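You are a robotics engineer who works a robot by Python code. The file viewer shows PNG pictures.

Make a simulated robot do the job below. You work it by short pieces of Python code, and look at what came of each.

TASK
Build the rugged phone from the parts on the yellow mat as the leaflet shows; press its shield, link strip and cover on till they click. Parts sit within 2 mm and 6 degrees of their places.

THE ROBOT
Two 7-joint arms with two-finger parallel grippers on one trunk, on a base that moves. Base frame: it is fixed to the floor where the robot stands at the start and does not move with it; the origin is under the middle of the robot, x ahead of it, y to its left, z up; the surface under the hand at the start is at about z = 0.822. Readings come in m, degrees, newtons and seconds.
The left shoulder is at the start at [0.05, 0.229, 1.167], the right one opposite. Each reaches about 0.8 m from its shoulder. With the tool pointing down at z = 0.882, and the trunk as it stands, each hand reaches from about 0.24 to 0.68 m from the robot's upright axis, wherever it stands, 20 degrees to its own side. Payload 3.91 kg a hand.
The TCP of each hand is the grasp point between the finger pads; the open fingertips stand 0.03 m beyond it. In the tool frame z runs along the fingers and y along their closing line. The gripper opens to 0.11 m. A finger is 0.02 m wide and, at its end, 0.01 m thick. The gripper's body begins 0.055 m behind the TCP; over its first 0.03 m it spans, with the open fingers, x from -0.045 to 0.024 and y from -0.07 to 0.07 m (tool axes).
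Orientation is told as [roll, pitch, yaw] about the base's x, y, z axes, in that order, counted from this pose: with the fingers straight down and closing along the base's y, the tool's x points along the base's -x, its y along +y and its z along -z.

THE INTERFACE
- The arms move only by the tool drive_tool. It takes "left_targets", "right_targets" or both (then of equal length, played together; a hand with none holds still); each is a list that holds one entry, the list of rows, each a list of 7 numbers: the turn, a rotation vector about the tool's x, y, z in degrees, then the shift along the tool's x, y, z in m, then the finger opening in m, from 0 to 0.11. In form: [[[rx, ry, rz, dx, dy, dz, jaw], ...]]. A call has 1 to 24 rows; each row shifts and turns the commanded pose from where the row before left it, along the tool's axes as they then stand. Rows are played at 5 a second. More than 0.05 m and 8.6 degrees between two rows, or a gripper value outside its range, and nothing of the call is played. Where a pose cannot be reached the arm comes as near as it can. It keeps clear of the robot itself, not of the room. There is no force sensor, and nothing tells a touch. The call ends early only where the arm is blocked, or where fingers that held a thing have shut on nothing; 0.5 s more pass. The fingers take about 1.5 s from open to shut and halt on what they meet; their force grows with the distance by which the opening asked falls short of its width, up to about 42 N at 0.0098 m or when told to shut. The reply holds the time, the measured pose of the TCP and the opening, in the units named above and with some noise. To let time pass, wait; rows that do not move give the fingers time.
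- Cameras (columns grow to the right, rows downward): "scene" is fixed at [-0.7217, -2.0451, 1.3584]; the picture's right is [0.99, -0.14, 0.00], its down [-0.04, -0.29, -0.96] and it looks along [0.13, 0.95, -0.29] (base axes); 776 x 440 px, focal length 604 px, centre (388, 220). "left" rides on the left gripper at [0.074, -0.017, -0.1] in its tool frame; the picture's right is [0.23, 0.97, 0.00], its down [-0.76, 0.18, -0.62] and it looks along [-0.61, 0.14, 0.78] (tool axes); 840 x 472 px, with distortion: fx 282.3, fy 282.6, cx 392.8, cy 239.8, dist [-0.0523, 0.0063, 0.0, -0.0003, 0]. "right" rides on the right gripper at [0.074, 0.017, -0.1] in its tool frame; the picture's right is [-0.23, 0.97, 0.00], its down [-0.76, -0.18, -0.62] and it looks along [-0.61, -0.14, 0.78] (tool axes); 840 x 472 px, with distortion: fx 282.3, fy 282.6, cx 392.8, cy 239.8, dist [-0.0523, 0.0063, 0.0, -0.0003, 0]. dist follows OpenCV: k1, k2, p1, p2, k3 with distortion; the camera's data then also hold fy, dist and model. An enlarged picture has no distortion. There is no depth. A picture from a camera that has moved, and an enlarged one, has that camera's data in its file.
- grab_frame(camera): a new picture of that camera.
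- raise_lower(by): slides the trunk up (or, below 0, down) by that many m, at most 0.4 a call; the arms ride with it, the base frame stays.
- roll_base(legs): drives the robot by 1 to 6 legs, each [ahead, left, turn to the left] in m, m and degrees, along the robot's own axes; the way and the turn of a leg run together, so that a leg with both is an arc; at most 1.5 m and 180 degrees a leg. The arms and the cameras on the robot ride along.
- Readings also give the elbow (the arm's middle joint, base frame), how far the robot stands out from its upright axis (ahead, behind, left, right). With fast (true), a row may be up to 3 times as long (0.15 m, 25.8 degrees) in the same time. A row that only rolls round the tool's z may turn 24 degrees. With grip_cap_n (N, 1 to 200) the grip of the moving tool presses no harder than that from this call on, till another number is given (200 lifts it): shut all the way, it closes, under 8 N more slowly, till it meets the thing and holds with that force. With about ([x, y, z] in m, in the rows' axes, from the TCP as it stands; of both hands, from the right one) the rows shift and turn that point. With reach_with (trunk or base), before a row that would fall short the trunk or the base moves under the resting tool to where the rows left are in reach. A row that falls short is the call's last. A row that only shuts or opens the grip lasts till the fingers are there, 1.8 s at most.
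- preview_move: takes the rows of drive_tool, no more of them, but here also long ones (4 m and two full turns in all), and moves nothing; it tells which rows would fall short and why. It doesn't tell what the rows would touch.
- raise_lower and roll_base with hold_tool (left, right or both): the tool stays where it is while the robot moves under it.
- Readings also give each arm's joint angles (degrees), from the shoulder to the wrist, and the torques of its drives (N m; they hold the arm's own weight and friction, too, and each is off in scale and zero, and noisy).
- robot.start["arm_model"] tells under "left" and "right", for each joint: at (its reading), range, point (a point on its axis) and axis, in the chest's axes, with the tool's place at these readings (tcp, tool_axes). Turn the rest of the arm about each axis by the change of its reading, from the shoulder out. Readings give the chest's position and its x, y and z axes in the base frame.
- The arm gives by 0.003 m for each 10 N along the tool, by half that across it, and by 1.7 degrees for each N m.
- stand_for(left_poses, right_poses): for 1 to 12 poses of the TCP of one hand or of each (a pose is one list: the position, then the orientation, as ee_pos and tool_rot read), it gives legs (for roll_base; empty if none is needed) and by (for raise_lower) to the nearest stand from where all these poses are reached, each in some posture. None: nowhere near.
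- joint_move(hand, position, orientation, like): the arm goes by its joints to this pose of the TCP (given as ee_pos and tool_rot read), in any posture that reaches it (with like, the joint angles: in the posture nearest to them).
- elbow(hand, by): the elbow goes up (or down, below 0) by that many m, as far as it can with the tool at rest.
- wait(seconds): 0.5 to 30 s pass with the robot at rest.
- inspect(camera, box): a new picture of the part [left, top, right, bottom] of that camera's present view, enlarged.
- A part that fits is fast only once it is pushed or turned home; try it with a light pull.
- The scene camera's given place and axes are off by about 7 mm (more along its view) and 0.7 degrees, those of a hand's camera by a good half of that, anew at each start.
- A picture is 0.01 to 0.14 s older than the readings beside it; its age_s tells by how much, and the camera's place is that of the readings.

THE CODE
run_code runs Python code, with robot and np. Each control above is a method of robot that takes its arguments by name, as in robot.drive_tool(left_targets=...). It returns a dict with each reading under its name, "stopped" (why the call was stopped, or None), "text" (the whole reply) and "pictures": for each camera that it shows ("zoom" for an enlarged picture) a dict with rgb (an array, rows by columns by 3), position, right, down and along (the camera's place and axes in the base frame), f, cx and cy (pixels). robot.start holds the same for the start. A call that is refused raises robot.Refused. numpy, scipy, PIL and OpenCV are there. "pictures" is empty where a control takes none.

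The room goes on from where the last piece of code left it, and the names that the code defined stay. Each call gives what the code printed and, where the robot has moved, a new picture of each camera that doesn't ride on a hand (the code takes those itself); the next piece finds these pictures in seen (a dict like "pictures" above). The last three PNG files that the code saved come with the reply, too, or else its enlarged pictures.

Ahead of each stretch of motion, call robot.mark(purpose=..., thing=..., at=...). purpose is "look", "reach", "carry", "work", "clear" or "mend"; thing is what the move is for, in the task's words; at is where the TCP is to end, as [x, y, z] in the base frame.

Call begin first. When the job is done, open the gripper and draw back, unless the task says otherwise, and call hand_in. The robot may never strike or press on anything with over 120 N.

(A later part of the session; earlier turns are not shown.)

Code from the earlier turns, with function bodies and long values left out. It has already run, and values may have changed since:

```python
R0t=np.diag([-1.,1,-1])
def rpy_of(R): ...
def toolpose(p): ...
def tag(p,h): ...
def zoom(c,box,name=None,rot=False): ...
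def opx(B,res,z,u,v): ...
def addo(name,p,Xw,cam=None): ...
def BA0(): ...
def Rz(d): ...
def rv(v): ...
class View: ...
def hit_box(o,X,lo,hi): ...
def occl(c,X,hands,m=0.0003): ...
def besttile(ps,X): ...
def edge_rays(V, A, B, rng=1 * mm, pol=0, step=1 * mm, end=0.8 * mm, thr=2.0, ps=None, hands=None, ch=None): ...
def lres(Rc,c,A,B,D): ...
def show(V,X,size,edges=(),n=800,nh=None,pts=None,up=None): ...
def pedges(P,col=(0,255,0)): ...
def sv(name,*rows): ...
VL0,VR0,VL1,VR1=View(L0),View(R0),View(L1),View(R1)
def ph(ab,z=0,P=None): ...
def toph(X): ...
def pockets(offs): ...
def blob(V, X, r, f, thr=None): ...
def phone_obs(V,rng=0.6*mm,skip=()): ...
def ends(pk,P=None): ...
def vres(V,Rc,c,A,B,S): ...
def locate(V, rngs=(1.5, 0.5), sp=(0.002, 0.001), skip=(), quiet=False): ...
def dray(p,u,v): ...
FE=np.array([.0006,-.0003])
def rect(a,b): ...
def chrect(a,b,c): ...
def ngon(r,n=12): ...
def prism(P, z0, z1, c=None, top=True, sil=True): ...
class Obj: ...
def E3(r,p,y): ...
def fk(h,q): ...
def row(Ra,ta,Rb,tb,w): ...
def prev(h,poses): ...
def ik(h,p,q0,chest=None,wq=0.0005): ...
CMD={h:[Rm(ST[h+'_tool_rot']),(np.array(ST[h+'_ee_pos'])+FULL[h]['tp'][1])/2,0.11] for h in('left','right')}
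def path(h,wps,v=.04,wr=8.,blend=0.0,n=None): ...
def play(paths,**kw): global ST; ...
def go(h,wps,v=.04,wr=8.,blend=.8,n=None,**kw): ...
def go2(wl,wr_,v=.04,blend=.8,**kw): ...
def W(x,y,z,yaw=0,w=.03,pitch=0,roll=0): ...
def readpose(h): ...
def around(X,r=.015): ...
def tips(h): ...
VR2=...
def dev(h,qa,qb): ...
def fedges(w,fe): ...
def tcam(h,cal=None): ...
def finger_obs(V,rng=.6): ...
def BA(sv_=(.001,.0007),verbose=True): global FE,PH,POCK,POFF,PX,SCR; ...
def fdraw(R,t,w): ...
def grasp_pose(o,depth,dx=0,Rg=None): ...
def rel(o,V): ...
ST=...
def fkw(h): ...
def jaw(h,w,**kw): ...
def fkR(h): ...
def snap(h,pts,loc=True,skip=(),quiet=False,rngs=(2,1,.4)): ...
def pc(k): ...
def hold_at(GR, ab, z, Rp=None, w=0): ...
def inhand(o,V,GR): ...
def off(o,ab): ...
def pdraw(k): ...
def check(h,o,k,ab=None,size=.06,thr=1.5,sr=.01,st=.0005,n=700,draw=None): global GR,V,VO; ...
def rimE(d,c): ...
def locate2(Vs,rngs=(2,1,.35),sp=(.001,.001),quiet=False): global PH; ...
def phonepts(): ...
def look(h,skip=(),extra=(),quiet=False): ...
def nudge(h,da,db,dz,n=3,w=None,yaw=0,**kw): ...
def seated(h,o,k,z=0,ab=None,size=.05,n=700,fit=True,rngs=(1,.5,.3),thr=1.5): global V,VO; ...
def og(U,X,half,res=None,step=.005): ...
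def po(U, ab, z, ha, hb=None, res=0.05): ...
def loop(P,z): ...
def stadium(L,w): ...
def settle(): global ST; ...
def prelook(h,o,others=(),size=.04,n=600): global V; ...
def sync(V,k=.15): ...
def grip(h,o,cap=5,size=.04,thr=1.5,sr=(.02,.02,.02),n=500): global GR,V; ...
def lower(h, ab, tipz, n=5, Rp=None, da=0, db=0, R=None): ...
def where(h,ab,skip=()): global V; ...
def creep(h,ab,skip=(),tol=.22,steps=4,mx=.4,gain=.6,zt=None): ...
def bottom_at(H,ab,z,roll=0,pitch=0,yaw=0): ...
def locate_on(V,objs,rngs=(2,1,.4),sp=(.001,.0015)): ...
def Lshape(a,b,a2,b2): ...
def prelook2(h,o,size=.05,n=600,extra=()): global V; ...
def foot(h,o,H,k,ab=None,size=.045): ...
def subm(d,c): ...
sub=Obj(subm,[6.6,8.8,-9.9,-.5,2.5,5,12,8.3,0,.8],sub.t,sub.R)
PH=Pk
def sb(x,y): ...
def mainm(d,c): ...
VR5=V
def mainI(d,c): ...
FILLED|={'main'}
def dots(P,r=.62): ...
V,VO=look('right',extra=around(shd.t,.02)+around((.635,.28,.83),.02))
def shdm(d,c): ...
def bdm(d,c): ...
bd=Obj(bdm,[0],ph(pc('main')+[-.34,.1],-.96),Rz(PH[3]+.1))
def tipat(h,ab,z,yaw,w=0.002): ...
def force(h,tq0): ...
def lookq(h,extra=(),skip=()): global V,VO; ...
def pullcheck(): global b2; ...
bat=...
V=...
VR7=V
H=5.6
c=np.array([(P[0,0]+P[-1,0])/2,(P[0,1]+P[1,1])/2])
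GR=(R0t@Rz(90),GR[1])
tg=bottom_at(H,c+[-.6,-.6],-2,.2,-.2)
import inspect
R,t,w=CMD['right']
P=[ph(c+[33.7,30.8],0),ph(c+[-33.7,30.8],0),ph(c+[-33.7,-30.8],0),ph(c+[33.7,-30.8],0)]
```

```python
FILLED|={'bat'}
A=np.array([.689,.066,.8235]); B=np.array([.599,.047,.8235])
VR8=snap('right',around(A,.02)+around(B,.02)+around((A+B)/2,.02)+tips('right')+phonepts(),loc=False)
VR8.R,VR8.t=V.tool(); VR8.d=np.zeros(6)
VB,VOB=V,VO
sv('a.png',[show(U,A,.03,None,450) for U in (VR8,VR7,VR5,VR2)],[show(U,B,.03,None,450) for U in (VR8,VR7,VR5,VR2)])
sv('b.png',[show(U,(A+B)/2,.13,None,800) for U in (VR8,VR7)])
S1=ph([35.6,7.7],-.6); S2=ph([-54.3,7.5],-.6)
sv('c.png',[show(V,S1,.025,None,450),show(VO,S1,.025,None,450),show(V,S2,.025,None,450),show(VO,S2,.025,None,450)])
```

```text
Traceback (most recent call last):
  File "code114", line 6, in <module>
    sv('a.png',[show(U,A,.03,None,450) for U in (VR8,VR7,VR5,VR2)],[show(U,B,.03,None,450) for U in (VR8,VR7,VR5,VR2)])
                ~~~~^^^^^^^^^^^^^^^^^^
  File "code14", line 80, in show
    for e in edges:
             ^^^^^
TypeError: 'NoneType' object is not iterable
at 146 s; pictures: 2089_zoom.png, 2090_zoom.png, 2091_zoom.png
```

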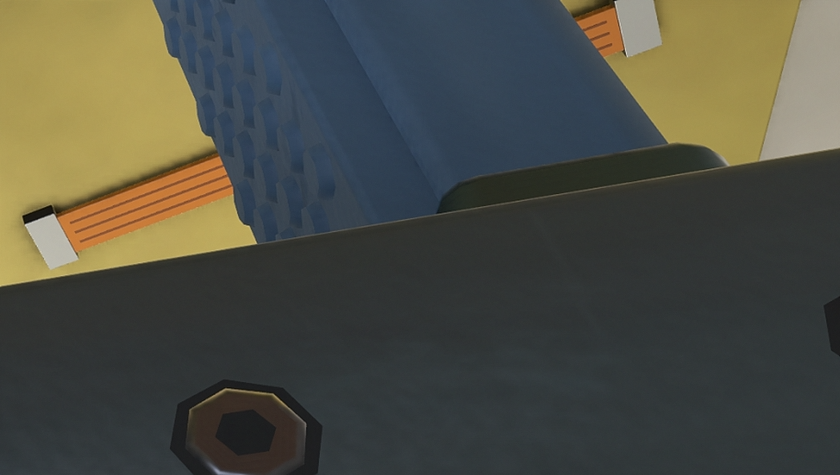

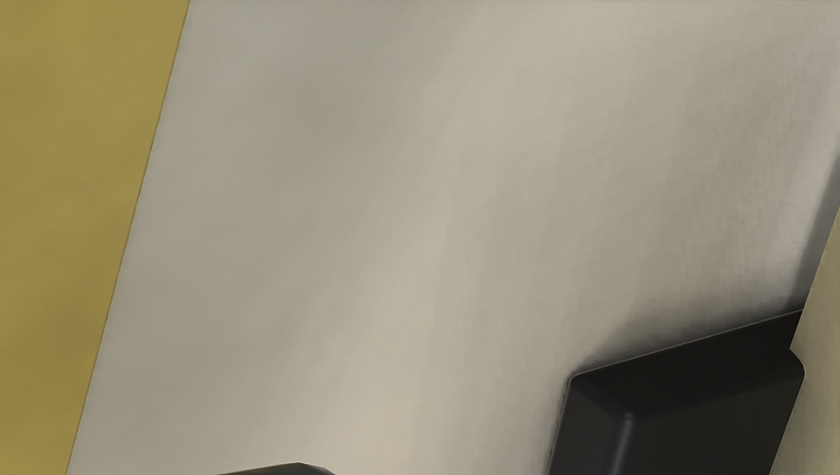

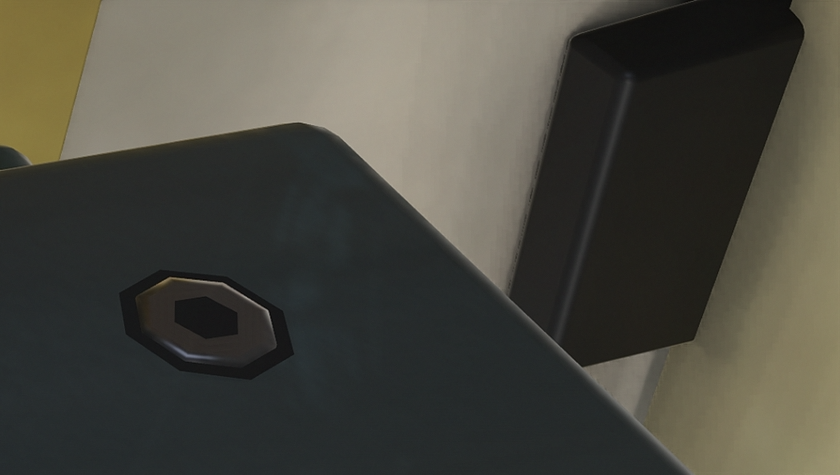

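```python
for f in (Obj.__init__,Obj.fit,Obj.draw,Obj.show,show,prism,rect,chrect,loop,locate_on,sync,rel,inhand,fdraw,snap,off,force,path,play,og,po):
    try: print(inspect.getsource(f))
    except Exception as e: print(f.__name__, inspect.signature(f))
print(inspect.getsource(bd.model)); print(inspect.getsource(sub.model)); print(bd.dims, sub.dims)
sv('a.png',[show(U,A,.03,[],450) for U in (VR8,VR7,VR5,VR2)],[show(U,B,.03,[],450) for U in (VR8,VR7,VR5,VR2)])
sv('b.png',[show(U,(A+B)/2,.13,[],800) for U in (VR5,VR7)])
S1=ph([35.6,7.7],-.6); S2=ph([-54.3,7.5],-.6)
sv('c.png',[show(V,S1,.025,[],450),show(VO,S1,.025,[],450),show(V,S2,.025,[],450),show(VO,S2,.025,[],450)])
```

```text
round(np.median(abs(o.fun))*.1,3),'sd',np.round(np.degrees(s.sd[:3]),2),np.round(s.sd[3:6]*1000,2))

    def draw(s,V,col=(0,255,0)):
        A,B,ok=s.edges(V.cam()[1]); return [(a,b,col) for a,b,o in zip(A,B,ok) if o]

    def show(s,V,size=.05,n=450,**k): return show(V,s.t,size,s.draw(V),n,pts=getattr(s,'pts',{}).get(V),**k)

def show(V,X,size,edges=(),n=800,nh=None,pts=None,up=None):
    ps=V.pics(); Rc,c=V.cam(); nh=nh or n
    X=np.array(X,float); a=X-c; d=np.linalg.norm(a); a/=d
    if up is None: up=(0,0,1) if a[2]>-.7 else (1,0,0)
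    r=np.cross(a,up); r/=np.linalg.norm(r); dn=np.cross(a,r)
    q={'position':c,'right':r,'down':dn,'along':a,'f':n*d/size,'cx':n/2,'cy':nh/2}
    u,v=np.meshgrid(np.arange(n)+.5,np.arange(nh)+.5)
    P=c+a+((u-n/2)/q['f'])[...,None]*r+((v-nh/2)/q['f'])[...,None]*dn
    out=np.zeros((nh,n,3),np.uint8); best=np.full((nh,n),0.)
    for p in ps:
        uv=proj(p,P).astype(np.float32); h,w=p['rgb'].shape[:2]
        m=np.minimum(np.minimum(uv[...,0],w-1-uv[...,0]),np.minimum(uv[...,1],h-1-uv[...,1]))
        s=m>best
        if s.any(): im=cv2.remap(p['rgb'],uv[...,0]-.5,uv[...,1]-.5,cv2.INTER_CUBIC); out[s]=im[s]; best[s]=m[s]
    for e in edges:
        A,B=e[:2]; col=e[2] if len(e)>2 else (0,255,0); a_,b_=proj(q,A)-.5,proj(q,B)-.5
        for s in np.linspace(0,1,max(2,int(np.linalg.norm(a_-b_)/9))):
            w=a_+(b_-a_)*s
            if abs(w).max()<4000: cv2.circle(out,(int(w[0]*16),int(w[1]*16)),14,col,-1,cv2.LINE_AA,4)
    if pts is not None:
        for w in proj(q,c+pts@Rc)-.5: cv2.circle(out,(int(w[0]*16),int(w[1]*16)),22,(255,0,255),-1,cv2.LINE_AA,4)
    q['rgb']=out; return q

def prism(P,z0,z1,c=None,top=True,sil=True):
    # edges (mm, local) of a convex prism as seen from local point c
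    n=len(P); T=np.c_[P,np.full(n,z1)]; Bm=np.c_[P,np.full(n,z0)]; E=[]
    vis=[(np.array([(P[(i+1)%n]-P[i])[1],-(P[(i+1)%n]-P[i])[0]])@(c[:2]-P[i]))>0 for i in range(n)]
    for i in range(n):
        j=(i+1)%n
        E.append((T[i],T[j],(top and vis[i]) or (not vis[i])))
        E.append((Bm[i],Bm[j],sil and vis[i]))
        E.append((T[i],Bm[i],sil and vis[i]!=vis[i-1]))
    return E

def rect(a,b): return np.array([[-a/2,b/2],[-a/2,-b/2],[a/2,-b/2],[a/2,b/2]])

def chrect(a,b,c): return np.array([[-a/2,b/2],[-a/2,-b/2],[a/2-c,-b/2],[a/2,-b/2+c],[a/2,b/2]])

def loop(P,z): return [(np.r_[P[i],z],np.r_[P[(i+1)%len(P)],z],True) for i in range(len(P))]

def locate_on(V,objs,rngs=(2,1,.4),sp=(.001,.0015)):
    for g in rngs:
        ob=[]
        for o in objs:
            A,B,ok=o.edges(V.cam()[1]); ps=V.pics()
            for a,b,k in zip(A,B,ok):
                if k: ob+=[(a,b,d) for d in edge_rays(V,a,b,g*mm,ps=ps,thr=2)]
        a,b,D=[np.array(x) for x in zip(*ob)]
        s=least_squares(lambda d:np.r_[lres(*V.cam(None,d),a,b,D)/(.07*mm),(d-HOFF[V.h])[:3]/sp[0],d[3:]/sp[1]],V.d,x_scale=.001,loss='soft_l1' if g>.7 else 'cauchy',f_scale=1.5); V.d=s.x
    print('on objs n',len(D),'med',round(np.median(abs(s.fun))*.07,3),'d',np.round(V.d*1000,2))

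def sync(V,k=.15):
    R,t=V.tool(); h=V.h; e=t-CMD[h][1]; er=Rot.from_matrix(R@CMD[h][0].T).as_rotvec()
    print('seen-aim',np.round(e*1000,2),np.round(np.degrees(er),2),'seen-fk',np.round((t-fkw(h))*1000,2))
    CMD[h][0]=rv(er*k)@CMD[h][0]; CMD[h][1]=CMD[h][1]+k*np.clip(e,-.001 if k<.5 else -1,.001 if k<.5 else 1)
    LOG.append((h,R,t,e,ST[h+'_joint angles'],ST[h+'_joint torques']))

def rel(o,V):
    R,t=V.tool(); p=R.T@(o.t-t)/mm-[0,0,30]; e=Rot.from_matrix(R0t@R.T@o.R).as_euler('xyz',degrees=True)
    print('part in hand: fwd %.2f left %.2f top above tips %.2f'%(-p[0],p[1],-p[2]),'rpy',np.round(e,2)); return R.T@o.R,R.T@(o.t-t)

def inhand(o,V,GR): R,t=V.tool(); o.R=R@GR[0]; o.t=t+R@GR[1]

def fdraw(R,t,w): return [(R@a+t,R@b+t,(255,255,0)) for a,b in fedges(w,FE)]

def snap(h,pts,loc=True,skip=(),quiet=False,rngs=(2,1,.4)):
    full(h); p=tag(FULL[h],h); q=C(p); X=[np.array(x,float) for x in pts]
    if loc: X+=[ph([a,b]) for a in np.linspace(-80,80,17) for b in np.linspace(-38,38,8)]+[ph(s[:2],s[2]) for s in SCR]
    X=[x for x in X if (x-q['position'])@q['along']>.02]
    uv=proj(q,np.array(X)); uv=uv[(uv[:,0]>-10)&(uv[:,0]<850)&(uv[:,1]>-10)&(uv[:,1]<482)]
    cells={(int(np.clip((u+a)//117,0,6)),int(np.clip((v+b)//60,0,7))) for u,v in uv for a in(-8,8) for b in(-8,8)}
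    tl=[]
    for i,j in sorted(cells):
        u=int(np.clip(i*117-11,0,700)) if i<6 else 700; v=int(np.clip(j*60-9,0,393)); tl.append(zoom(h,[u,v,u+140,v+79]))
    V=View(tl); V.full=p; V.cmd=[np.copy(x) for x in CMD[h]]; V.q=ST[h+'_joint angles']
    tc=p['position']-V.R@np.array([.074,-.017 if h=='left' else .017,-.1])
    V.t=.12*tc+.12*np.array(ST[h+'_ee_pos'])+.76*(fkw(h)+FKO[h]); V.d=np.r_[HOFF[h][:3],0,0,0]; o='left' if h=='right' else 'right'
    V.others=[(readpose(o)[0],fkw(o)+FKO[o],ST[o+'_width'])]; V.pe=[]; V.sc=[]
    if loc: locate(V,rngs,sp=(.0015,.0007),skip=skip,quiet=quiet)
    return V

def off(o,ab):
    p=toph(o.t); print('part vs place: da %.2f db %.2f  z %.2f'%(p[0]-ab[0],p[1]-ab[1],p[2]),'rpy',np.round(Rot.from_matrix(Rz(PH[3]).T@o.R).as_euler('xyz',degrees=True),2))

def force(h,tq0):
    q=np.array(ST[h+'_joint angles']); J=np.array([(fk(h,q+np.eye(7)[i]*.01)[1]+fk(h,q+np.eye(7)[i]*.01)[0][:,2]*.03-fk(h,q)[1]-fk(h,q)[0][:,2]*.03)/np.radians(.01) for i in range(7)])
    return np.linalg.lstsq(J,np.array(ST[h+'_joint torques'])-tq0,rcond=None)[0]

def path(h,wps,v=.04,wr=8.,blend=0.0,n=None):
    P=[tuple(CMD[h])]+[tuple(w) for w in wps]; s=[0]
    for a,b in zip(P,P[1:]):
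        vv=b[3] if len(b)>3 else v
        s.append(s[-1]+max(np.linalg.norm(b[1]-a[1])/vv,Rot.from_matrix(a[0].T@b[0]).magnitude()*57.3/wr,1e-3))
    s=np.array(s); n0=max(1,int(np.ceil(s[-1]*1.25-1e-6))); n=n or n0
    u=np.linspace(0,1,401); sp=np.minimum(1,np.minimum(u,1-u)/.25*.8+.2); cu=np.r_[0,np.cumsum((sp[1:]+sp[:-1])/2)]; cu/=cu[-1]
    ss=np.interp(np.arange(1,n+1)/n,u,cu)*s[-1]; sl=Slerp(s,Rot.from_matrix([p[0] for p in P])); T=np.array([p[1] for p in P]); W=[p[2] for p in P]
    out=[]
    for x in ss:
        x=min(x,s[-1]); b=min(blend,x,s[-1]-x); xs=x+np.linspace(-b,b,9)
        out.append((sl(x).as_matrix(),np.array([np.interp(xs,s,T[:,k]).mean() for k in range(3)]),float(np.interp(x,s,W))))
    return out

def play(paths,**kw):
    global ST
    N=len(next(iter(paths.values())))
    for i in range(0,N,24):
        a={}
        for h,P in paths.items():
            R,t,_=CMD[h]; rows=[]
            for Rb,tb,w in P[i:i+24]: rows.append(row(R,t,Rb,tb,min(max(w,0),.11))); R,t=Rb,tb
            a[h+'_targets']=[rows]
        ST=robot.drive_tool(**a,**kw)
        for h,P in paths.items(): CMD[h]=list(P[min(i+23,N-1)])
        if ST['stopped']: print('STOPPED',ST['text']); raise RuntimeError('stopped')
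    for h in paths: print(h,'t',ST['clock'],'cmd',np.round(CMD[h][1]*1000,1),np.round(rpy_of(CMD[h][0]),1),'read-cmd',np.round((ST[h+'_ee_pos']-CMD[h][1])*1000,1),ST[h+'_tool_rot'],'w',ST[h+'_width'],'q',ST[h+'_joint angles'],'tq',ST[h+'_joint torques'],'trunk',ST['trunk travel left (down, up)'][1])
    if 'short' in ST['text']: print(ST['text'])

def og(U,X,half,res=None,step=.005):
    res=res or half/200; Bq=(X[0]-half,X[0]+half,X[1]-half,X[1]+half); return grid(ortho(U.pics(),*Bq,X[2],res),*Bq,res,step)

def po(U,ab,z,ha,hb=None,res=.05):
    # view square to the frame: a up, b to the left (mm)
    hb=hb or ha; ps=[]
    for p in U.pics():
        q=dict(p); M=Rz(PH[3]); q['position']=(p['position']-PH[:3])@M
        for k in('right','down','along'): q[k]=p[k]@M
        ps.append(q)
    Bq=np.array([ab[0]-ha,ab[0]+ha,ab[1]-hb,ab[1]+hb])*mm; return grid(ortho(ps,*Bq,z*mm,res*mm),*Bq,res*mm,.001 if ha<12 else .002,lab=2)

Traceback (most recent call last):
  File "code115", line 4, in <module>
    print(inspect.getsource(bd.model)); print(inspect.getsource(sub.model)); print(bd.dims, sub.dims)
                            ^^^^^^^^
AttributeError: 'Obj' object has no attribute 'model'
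at 146 s; pictures: none, as the robot has not moved
```

```python
print(vars(bd).keys())
sv('a.png',[show(U,A,.03,[],450) for U in (VR8,VR7,VR5,VR2)],[show(U,B,.03,[],450) for U in (VR8,VR7,VR5,VR2)])
sv('b.png',[show(U,(A+B)/2,.13,[],800) for U in (VR5,VR7)])
S1=ph([35.6,7.7],-.6); S2=ph([-54.3,7.5],-.6)
sv('c.png',[show(V,S1,.025,[],450),show(VO,S1,.025,[],450),show(V,S2,.025,[],450),show(VO,S2,.025,[],450)])
```

```text
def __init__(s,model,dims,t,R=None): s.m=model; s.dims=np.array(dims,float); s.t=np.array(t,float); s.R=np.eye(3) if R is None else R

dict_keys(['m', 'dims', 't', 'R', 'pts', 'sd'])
at 146 s; pictures: a.png, b.png, c.png
```

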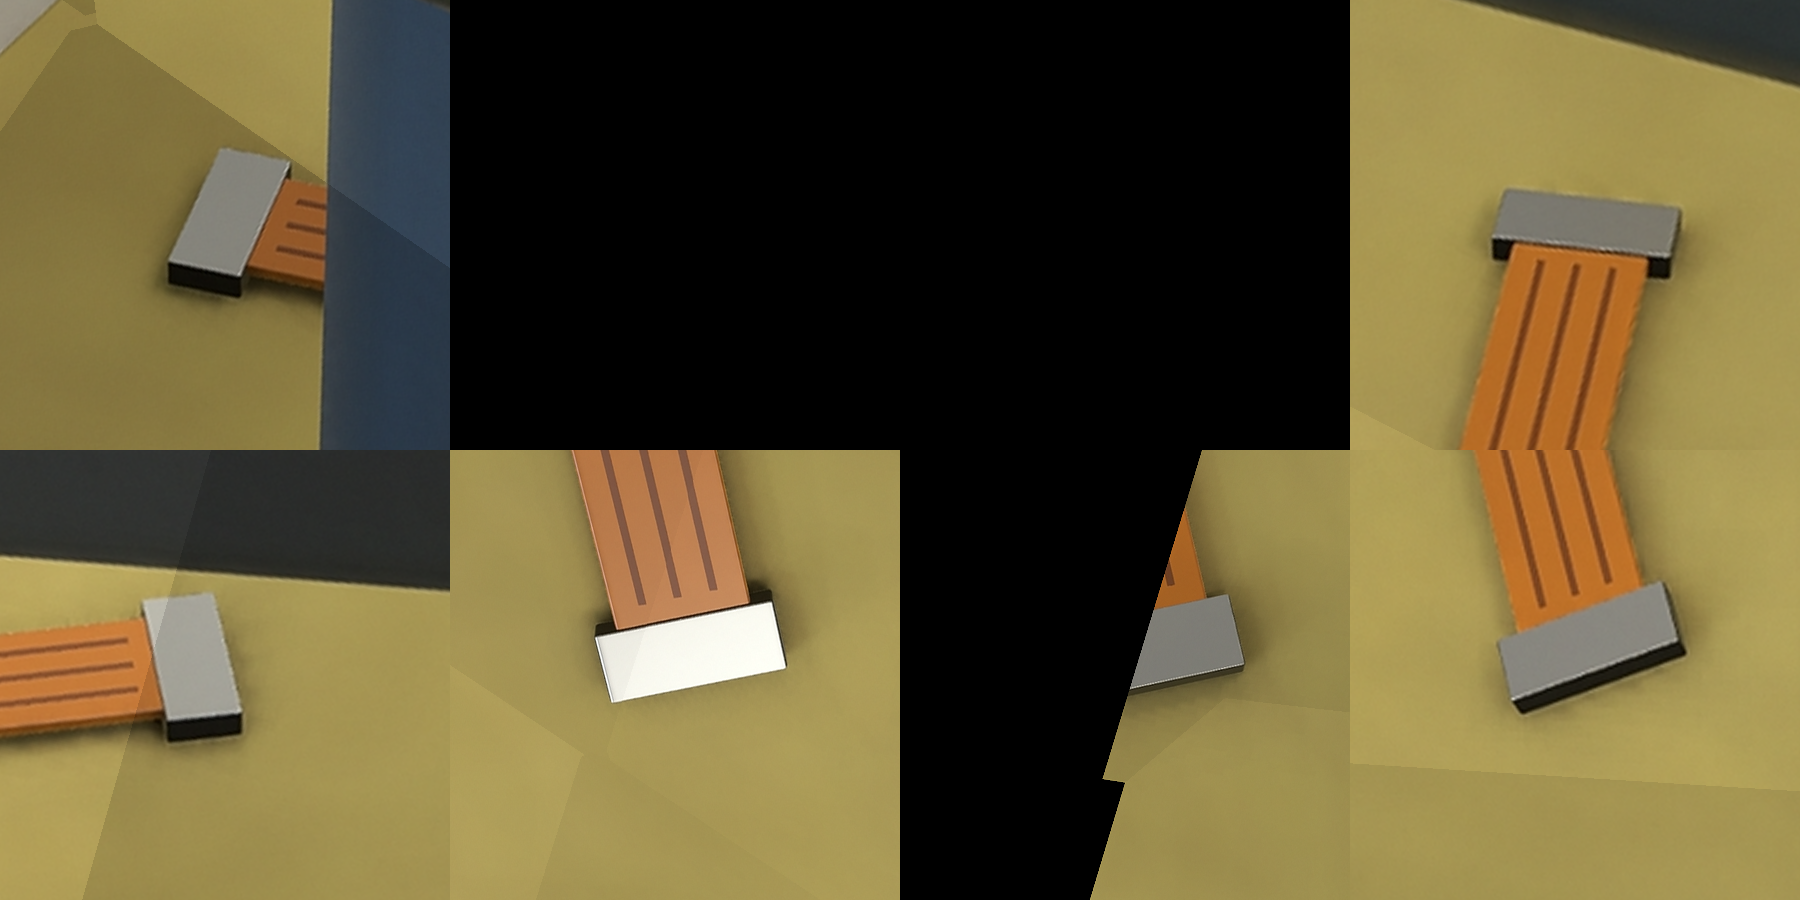

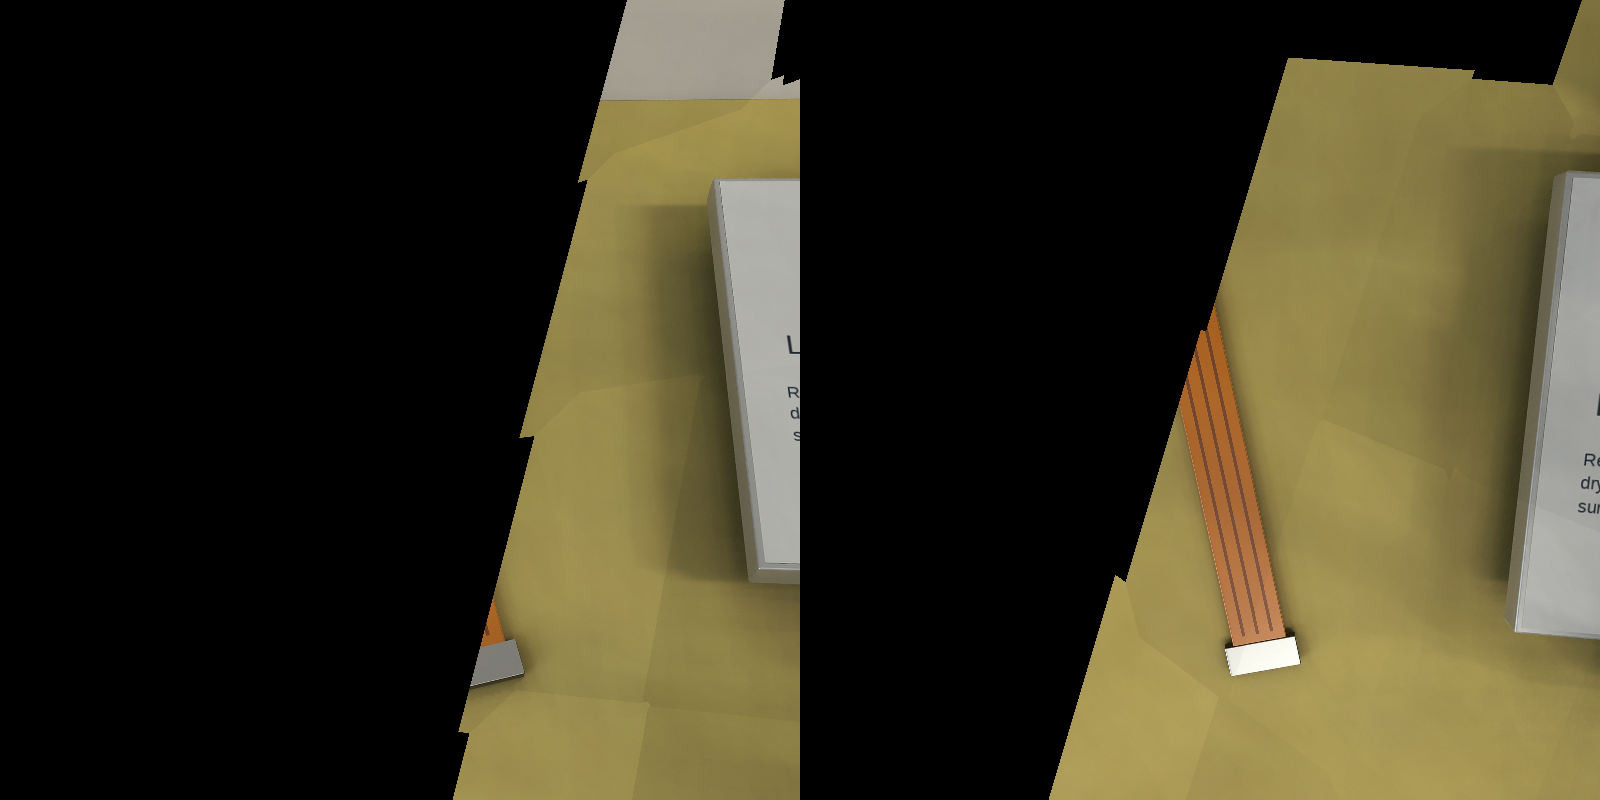

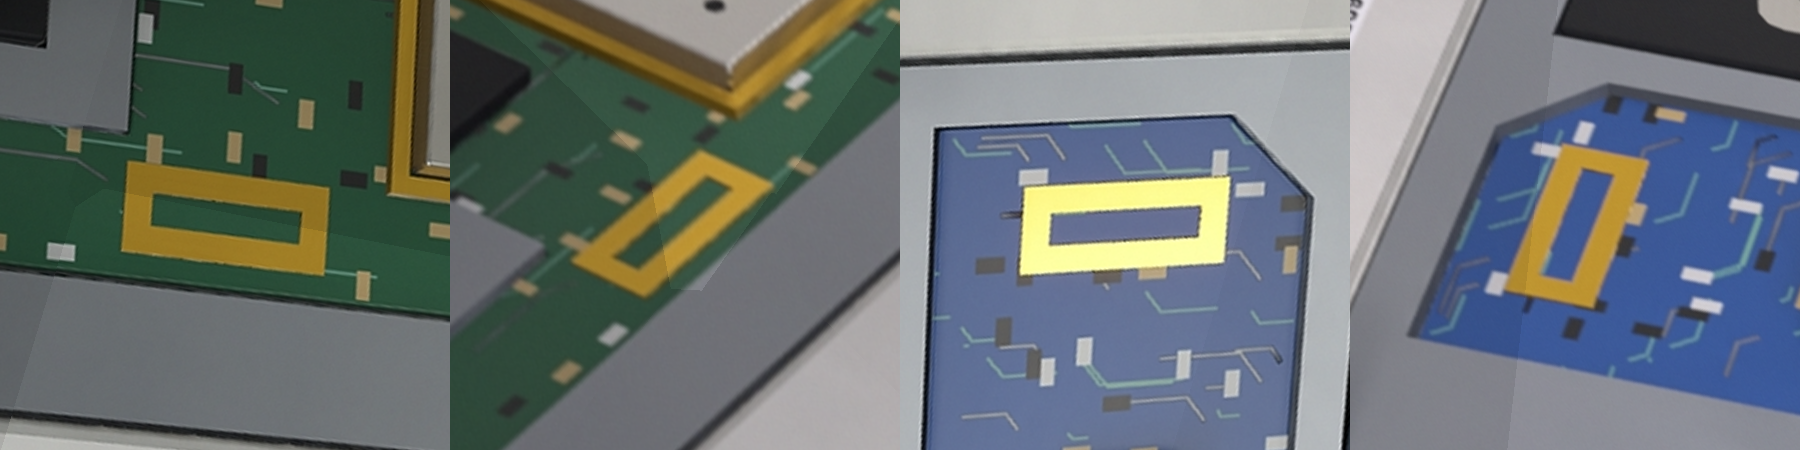

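```python
M_=(A+B)/2
VL8=snap('left',around(A,.02)+around(B,.02)+around(M_,.02),loc=False); VL8.R,VL8.t=VO.tool(); VL8.d=np.zeros(6)
sv('a.png',[show(U,M_,.12,[],600) for U in (VR0,VR1,VR2)])
sv('b.png',[show(VR8,M_,.12,[],1600,500)],[show(VL8,M_,.12,[],1600,500)])
for U in (VR0,VR1,VR2,VR7,VR8,VL8): print(U.cam()[1])
```

```text
[ 0.3405 -0.056   1.2191]
[0.4886 0.1143 1.2192]
[ 0.4606 -0.0258  1.0472]
[0.6617 0.0469 0.9609]
[0.5885 0.2448 1.0107]
[0.4828 0.3883 1.0481]
at 146 s; pictures: a.png, b.png
```

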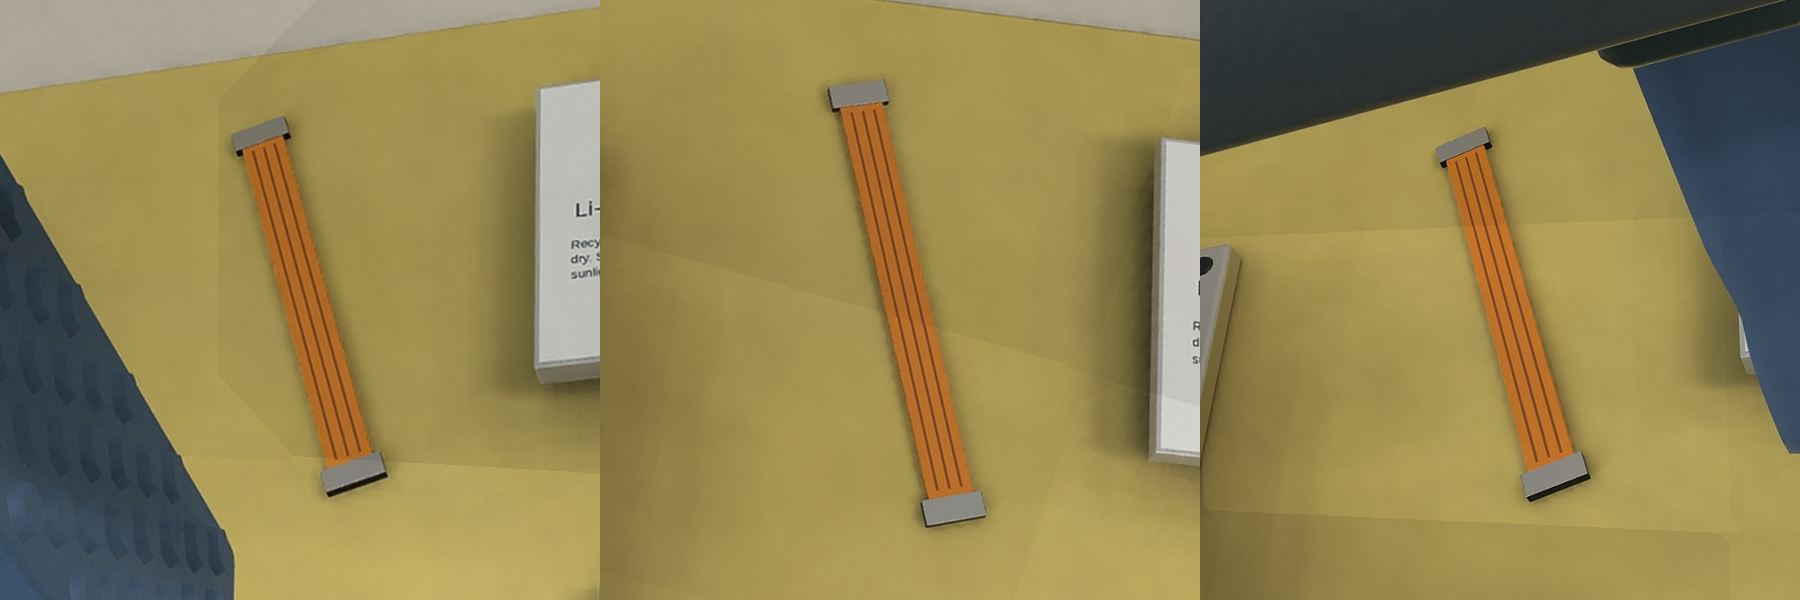

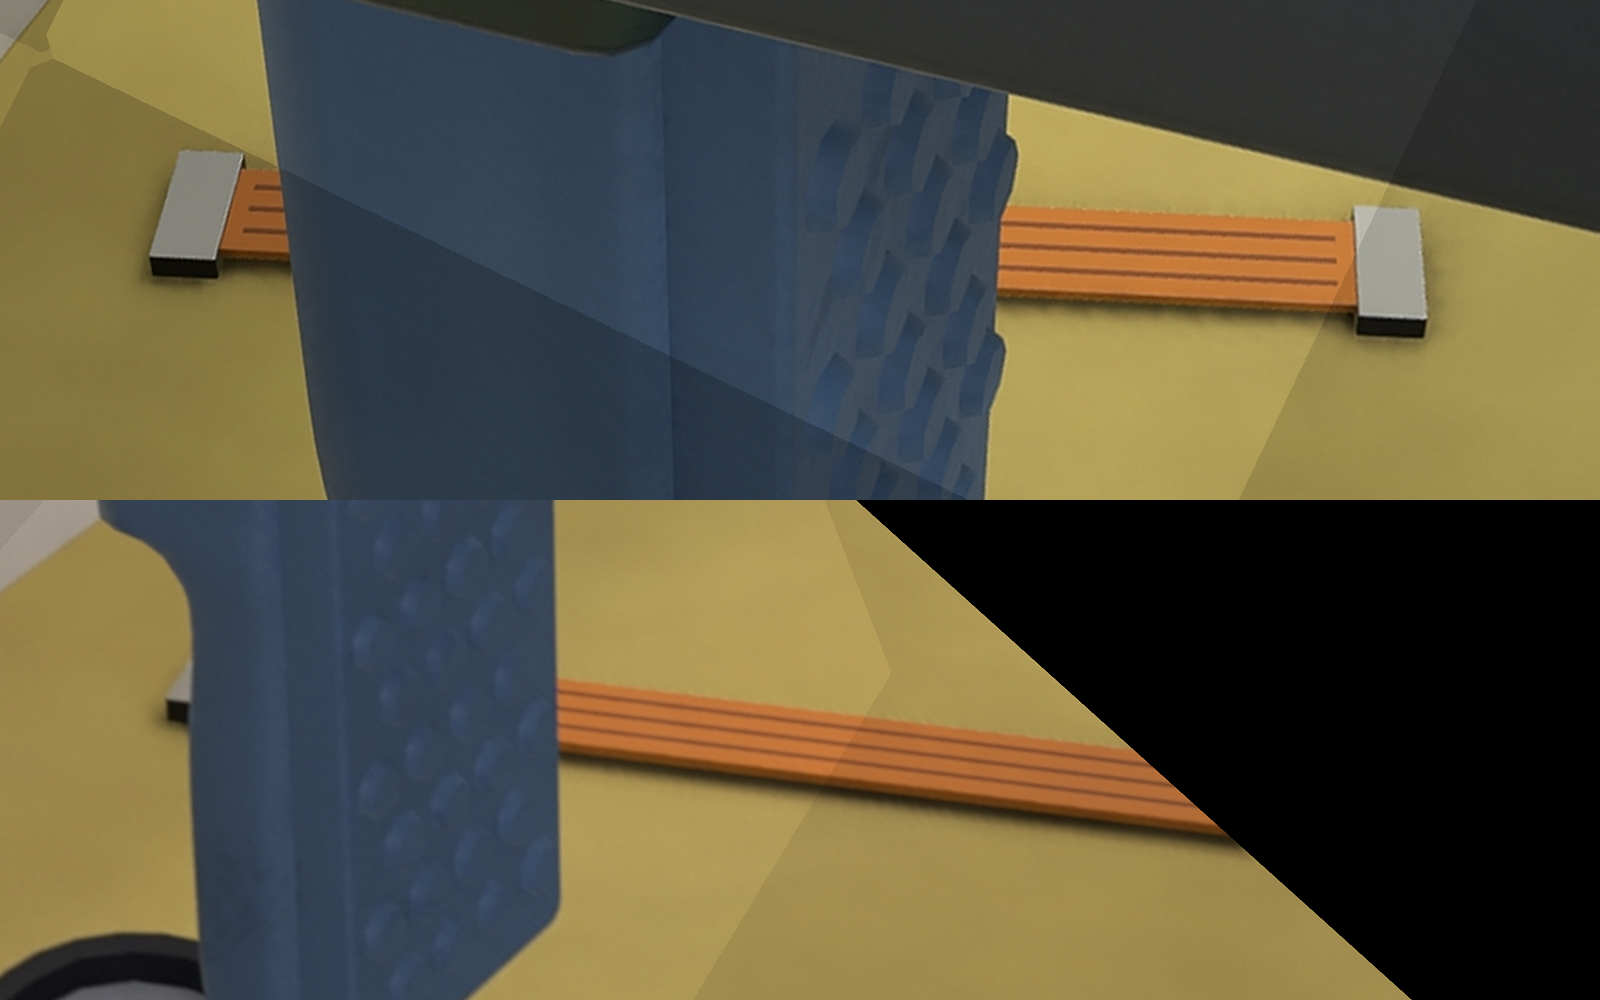

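```python
def stm(d,c):
    L,a,b,h,w,zt,th=d
    E=prism(rect(a,b)+[L/2,0],-h,0,c)+prism(rect(a,b)+[-L/2,0],-h,0,c)
    E=[(p,q,k and not(p[2]<-.1 and q[2]<-.1 and abs(p[0])<L/2 and abs(q[0])<L/2)) for p,q,k in E]
    for s in(1,-1):
        vis=s*c[1]>w/2
        for x0,x1 in((-L/2+a/2,-12),(12,L/2-a/2)):
            E.append((np.array([x0,s*w/2,-zt]),np.array([x1,s*w/2,-zt]),(not vis) or abs(c[1]/c[2])>.5))
            E.append((np.array([x0,s*w/2,-zt-th]),np.array([x1,s*w/2,-zt-th]),vis))
    return E
stp=Obj(stm,[90.5,5,12,1.9,9,.15,.7],M_+[0,0,.0004],Rz(12))
import copy
def regview(U,o):
    U2=copy.copy(U); U2.d=U.d.copy(); locate_on(U2,[o],(2,1,.5),sp=(.001,.002)); return U2
stp.fit([VR8],(3,1.5,.8),sr=(.001,.001,.1),st=(.01,.01,.0002),thr=2)
Us=[VR8]+[regview(U,stp) for U in (VR7,VR2,VR1)]
for i in range(2):
    stp.fit(Us,(.8,.4,.25),sr=(.002,.002,.1),st=(.01,.01,.0002),sd=[1,.3,.3,.5,.3,.2,.3],thr=2)
    for U in Us[1:]: locate_on(U,[stp],(.5,.3),sp=(.001,.002))
sv('a.png',[show(U,stp.t+stp.R@[s*.045,0,0],.025,stp.draw(U),450) for s in(1,-1) for U in (Us[0],Us[2])],[show(Us[1],stp.t+stp.R@[-.045,0,0],.025,stp.draw(Us[1]),450),show(VL8,stp.t,.025,stp.draw(VL8),450)])
def skm(d,c): return loop(rect(d[0],d[1]),0)+loop(rect(d[2],d[3]),0)
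sk=[Obj(skm,[5,12,1.8,8.8],S,Rz(PH[3])) for S in(S1,S2)]
for o in sk:
    o.fit([V,VO],(.7,.4,.25),sr=(.005,.005,.05),st=(.002,)*3,sd=.3,thr=2); print(toph(o.t))
sv('c.png',[o.show(U,.02) for o in sk for U in (V,VO)])
```

```text
t [645.48  55.49 823.79] rpy [ 0.02  0.   12.6 ] dims [90.5   5.   12.    1.9   9.    0.15  0.7 ] n 69 med 0.054 sd [0.06 0.06 0.18] [0.03 0.24 0.2 ]
on objs n 65 med 0.013 d [-0.02 -0.01  6.24  1.94  0.3   2.86]
on objs n 139 med 0.037 d [ 0.06  5.09  7.1  -0.9  -1.17  3.09]
on objs n 139 med 0.049 d [-0.34 33.34 -0.99  7.09  1.13 10.72]
t [645.5   55.49 823.78] rpy [ 0.05  0.04 12.61] dims [90.53  5.01 11.95  1.97  9.04  0.26  0.06] n 412 med 0.026 sd [0.1  0.04 0.02] [0.02 0.01 0.03]
on objs n 65 med 0.02 d [-0.    0.    6.99  1.95  0.33  2.76]
on objs n 139 med 0.026 d [ 0.07  0.84  6.52 -0.88 -0.8   1.78]
on objs n 139 med 0.032 d [-0.28 18.99  2.22  3.21  0.52  7.65]
t [645.5   55.49 823.78] rpy [ 0.04  0.03 12.61] dims [90.52  5.01 11.92  1.96  9.03  0.26  0.01] n 413 med 0.022 sd [0.1  0.04 0.01] [0.02 0.01 0.03]
on objs n 65 med 0.023 d [-0.    0.02  7.15  1.88  0.34  2.57]
on objs n 139 med 0.025 d [ 0.09  0.28  6.42 -0.9  -0.76  1.62]
on objs n 139 med 0.028 d [-0.29  9.13  4.31  0.59  0.13  5.51]
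t [616.34 180.68 846.08] rpy [-0.04 -0.05 -3.57] dims [ 5.12 12.12  1.82  8.87] n 106 med 0.018 sd [0.27 0.28 0.28] [0.02 0.04 0.05]
[35.9795  7.4928 -0.8023]
t [526.13 186.04 846.18] rpy [-0.03 -0.03 -3.66] dims [ 5.11 12.11  1.87  8.87] n 106 med 0.017 sd [0.26 0.28 0.24] [0.01 0.04 0.04]
[-54.3849   7.3809  -0.7048]
at 146 s; pictures: a.png, c.png
```

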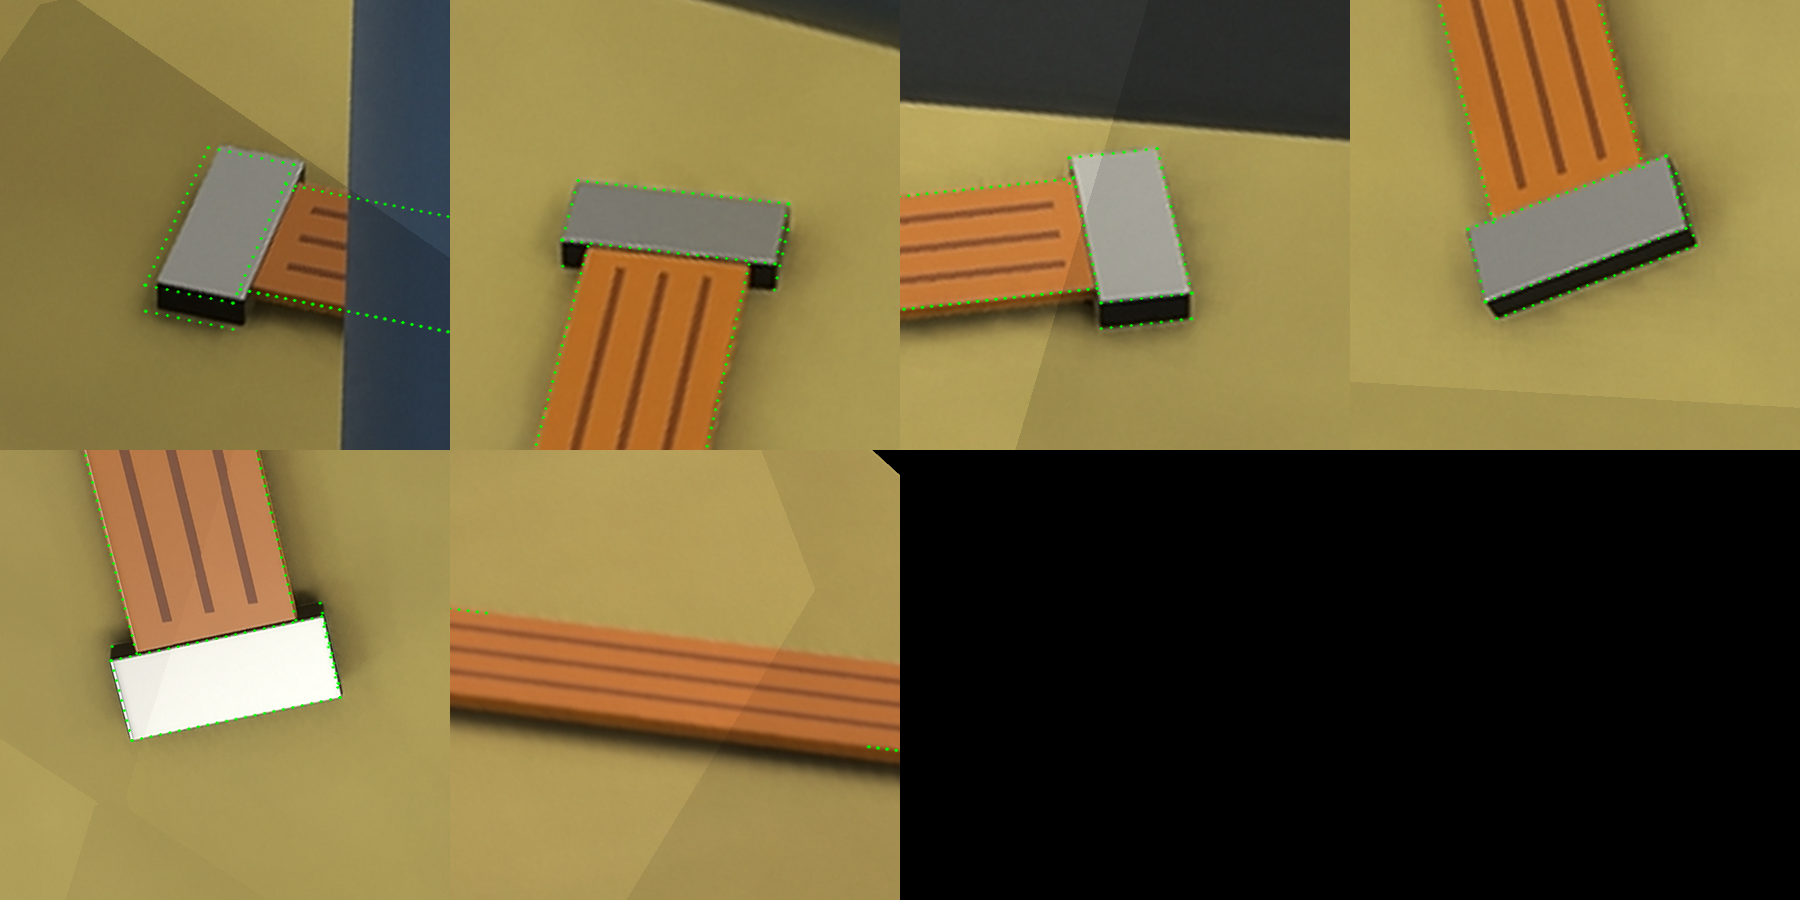

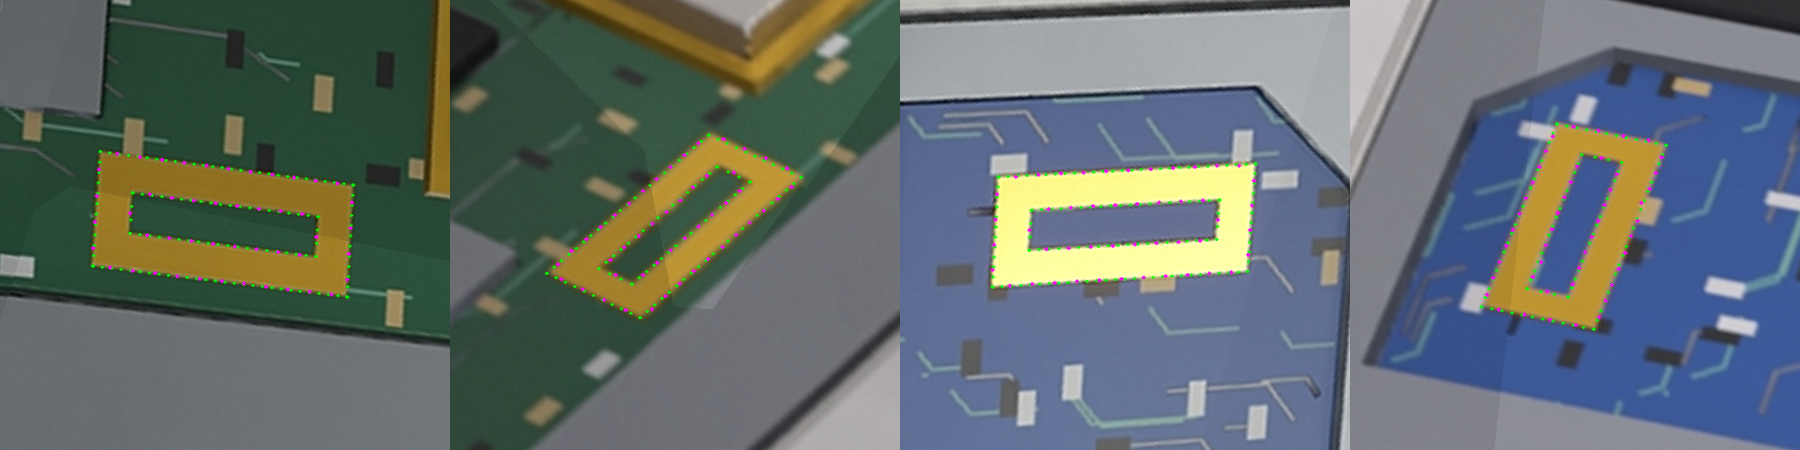

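```python
SK=[toph(o.t) for o in sk]; SC=(SK[0][:2]+SK[1][:2])/2
stp.dims=np.array([90,5,12,2.,9,.25,.55]); stp.t[2]=.824
stp.fit([VR8],(1,.5,.3),sr=(.001,.001,.1),st=(.01,.01,.0003),thr=2)
Rg,tg_=grasp_pose(stp,1.4)
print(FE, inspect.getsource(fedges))
robot.mark(purpose='reach',thing='link strip',at=list(map(float,tg_)))
go('right',[(Rg,tg_+[0,0,.05],.026),(Rg,tg_+[0,0,.012],.018,.03)],v=.04)
g=prelook('right',stp,size=.1,n=900)
```

```text
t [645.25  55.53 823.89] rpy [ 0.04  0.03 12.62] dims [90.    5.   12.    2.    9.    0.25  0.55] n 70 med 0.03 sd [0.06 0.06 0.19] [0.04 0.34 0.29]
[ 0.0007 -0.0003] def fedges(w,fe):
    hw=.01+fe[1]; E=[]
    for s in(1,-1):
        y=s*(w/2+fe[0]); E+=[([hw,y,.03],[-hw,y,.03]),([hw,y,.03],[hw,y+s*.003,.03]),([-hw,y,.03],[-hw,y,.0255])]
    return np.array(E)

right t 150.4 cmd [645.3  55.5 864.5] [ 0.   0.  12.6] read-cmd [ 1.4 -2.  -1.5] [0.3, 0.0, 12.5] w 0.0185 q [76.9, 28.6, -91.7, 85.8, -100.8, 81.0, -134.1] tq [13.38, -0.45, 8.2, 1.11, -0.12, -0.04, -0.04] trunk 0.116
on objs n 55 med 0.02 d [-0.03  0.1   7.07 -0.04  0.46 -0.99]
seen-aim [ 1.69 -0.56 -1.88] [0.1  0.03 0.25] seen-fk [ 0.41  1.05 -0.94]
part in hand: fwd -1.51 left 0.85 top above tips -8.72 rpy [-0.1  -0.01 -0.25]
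at 150 s; pictures: scene, a.png
```

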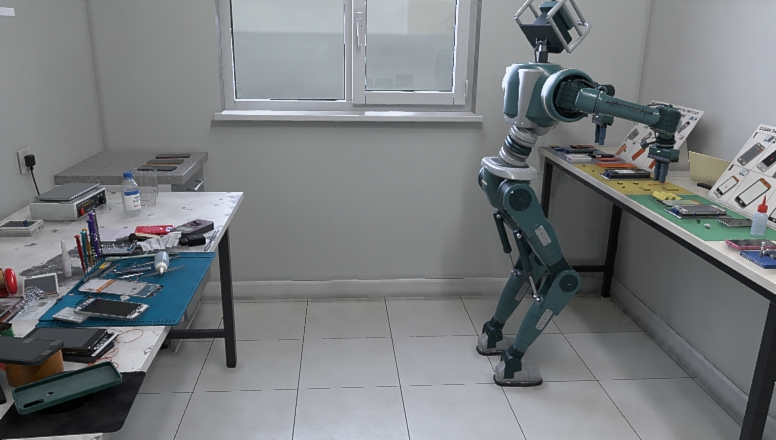

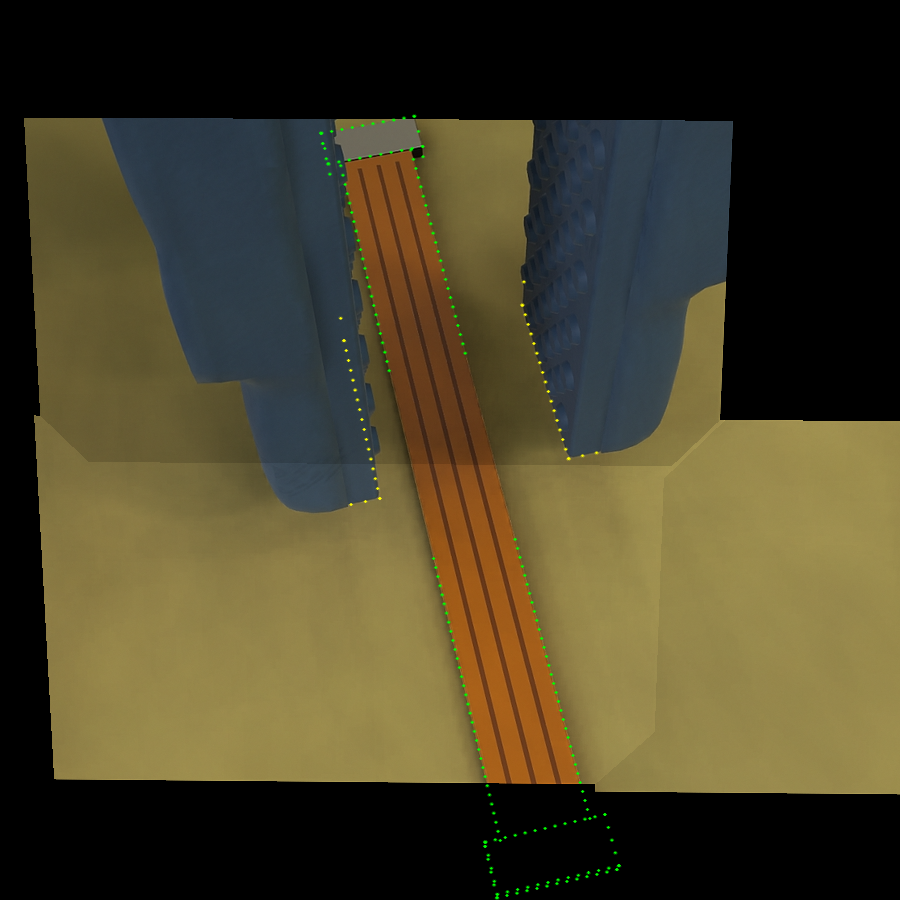

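```python
def stpts(o): return sum([around(o.t+o.R@[x,0,0],.008) for x in(-.045,-.03,-.015,0,.015,.03,.045)],[])
V=snap('right',tips('right')+stpts(stp),loc=False); locate_on(V,[stp],(1.2,.7,.35)); rel(stp,V)
e=V.tool()[1]-CMD['right'][1]; print(e*1000)
tq0=np.array(ST['right_joint torques'])
Rg,tg_=grasp_pose(stp,1.7)
go('right',[(Rg,tg_-.5*e,.018)],n=4,blend=0)
V=snap('right',tips('right')+stpts(stp),loc=False); locate_on(V,[stp],(1.2,.7,.35)); rel(stp,V); sync(V); print(force('right',tq0))
R,t=V.tool(); sv('a.png',[show(V,stp.t,.11,fdraw(R,t,V.w)+stp.draw(V),900)])
```

```text
on objs n 114 med 0.031 d [ 0.01  0.04  6.37 -0.87  0.38  0.  ]
part in hand: fwd -0.68 left 0.74 top above tips -9.72 rpy [-0.1  -0.01 -0.21]
[ 0.7062 -0.5582 -0.7308]
right t 151.6 cmd [644.9  55.8 852.6] [ 0.   0.  12.6] read-cmd [ 1.  -1.1 -0.1] [0.2, 0.0, 12.5] w 0.0185 q [76.0, 28.2, -92.3, 85.1, -101.6, 80.1, -134.2] tq [12.78, -0.97, 7.67, 1.38, -0.37, -0.11, 0.0] trunk 0.116
on objs n 117 med 0.034 d [ 0.06  0.02  5.12 -0.68  0.38 -0.33]
part in hand: fwd -0.21 left 0.56 top above tips 1.16 rpy [ 0.05 -0.12 -0.19]
seen-aim [ 0.73 -0.74  0.17] [-0.07  0.1   0.19] seen-fk [-0.25  1.04 -0.1 ]
[ 0.0433  0.8758 -1.6393]
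at 152 s; pictures: scene, a.png
```

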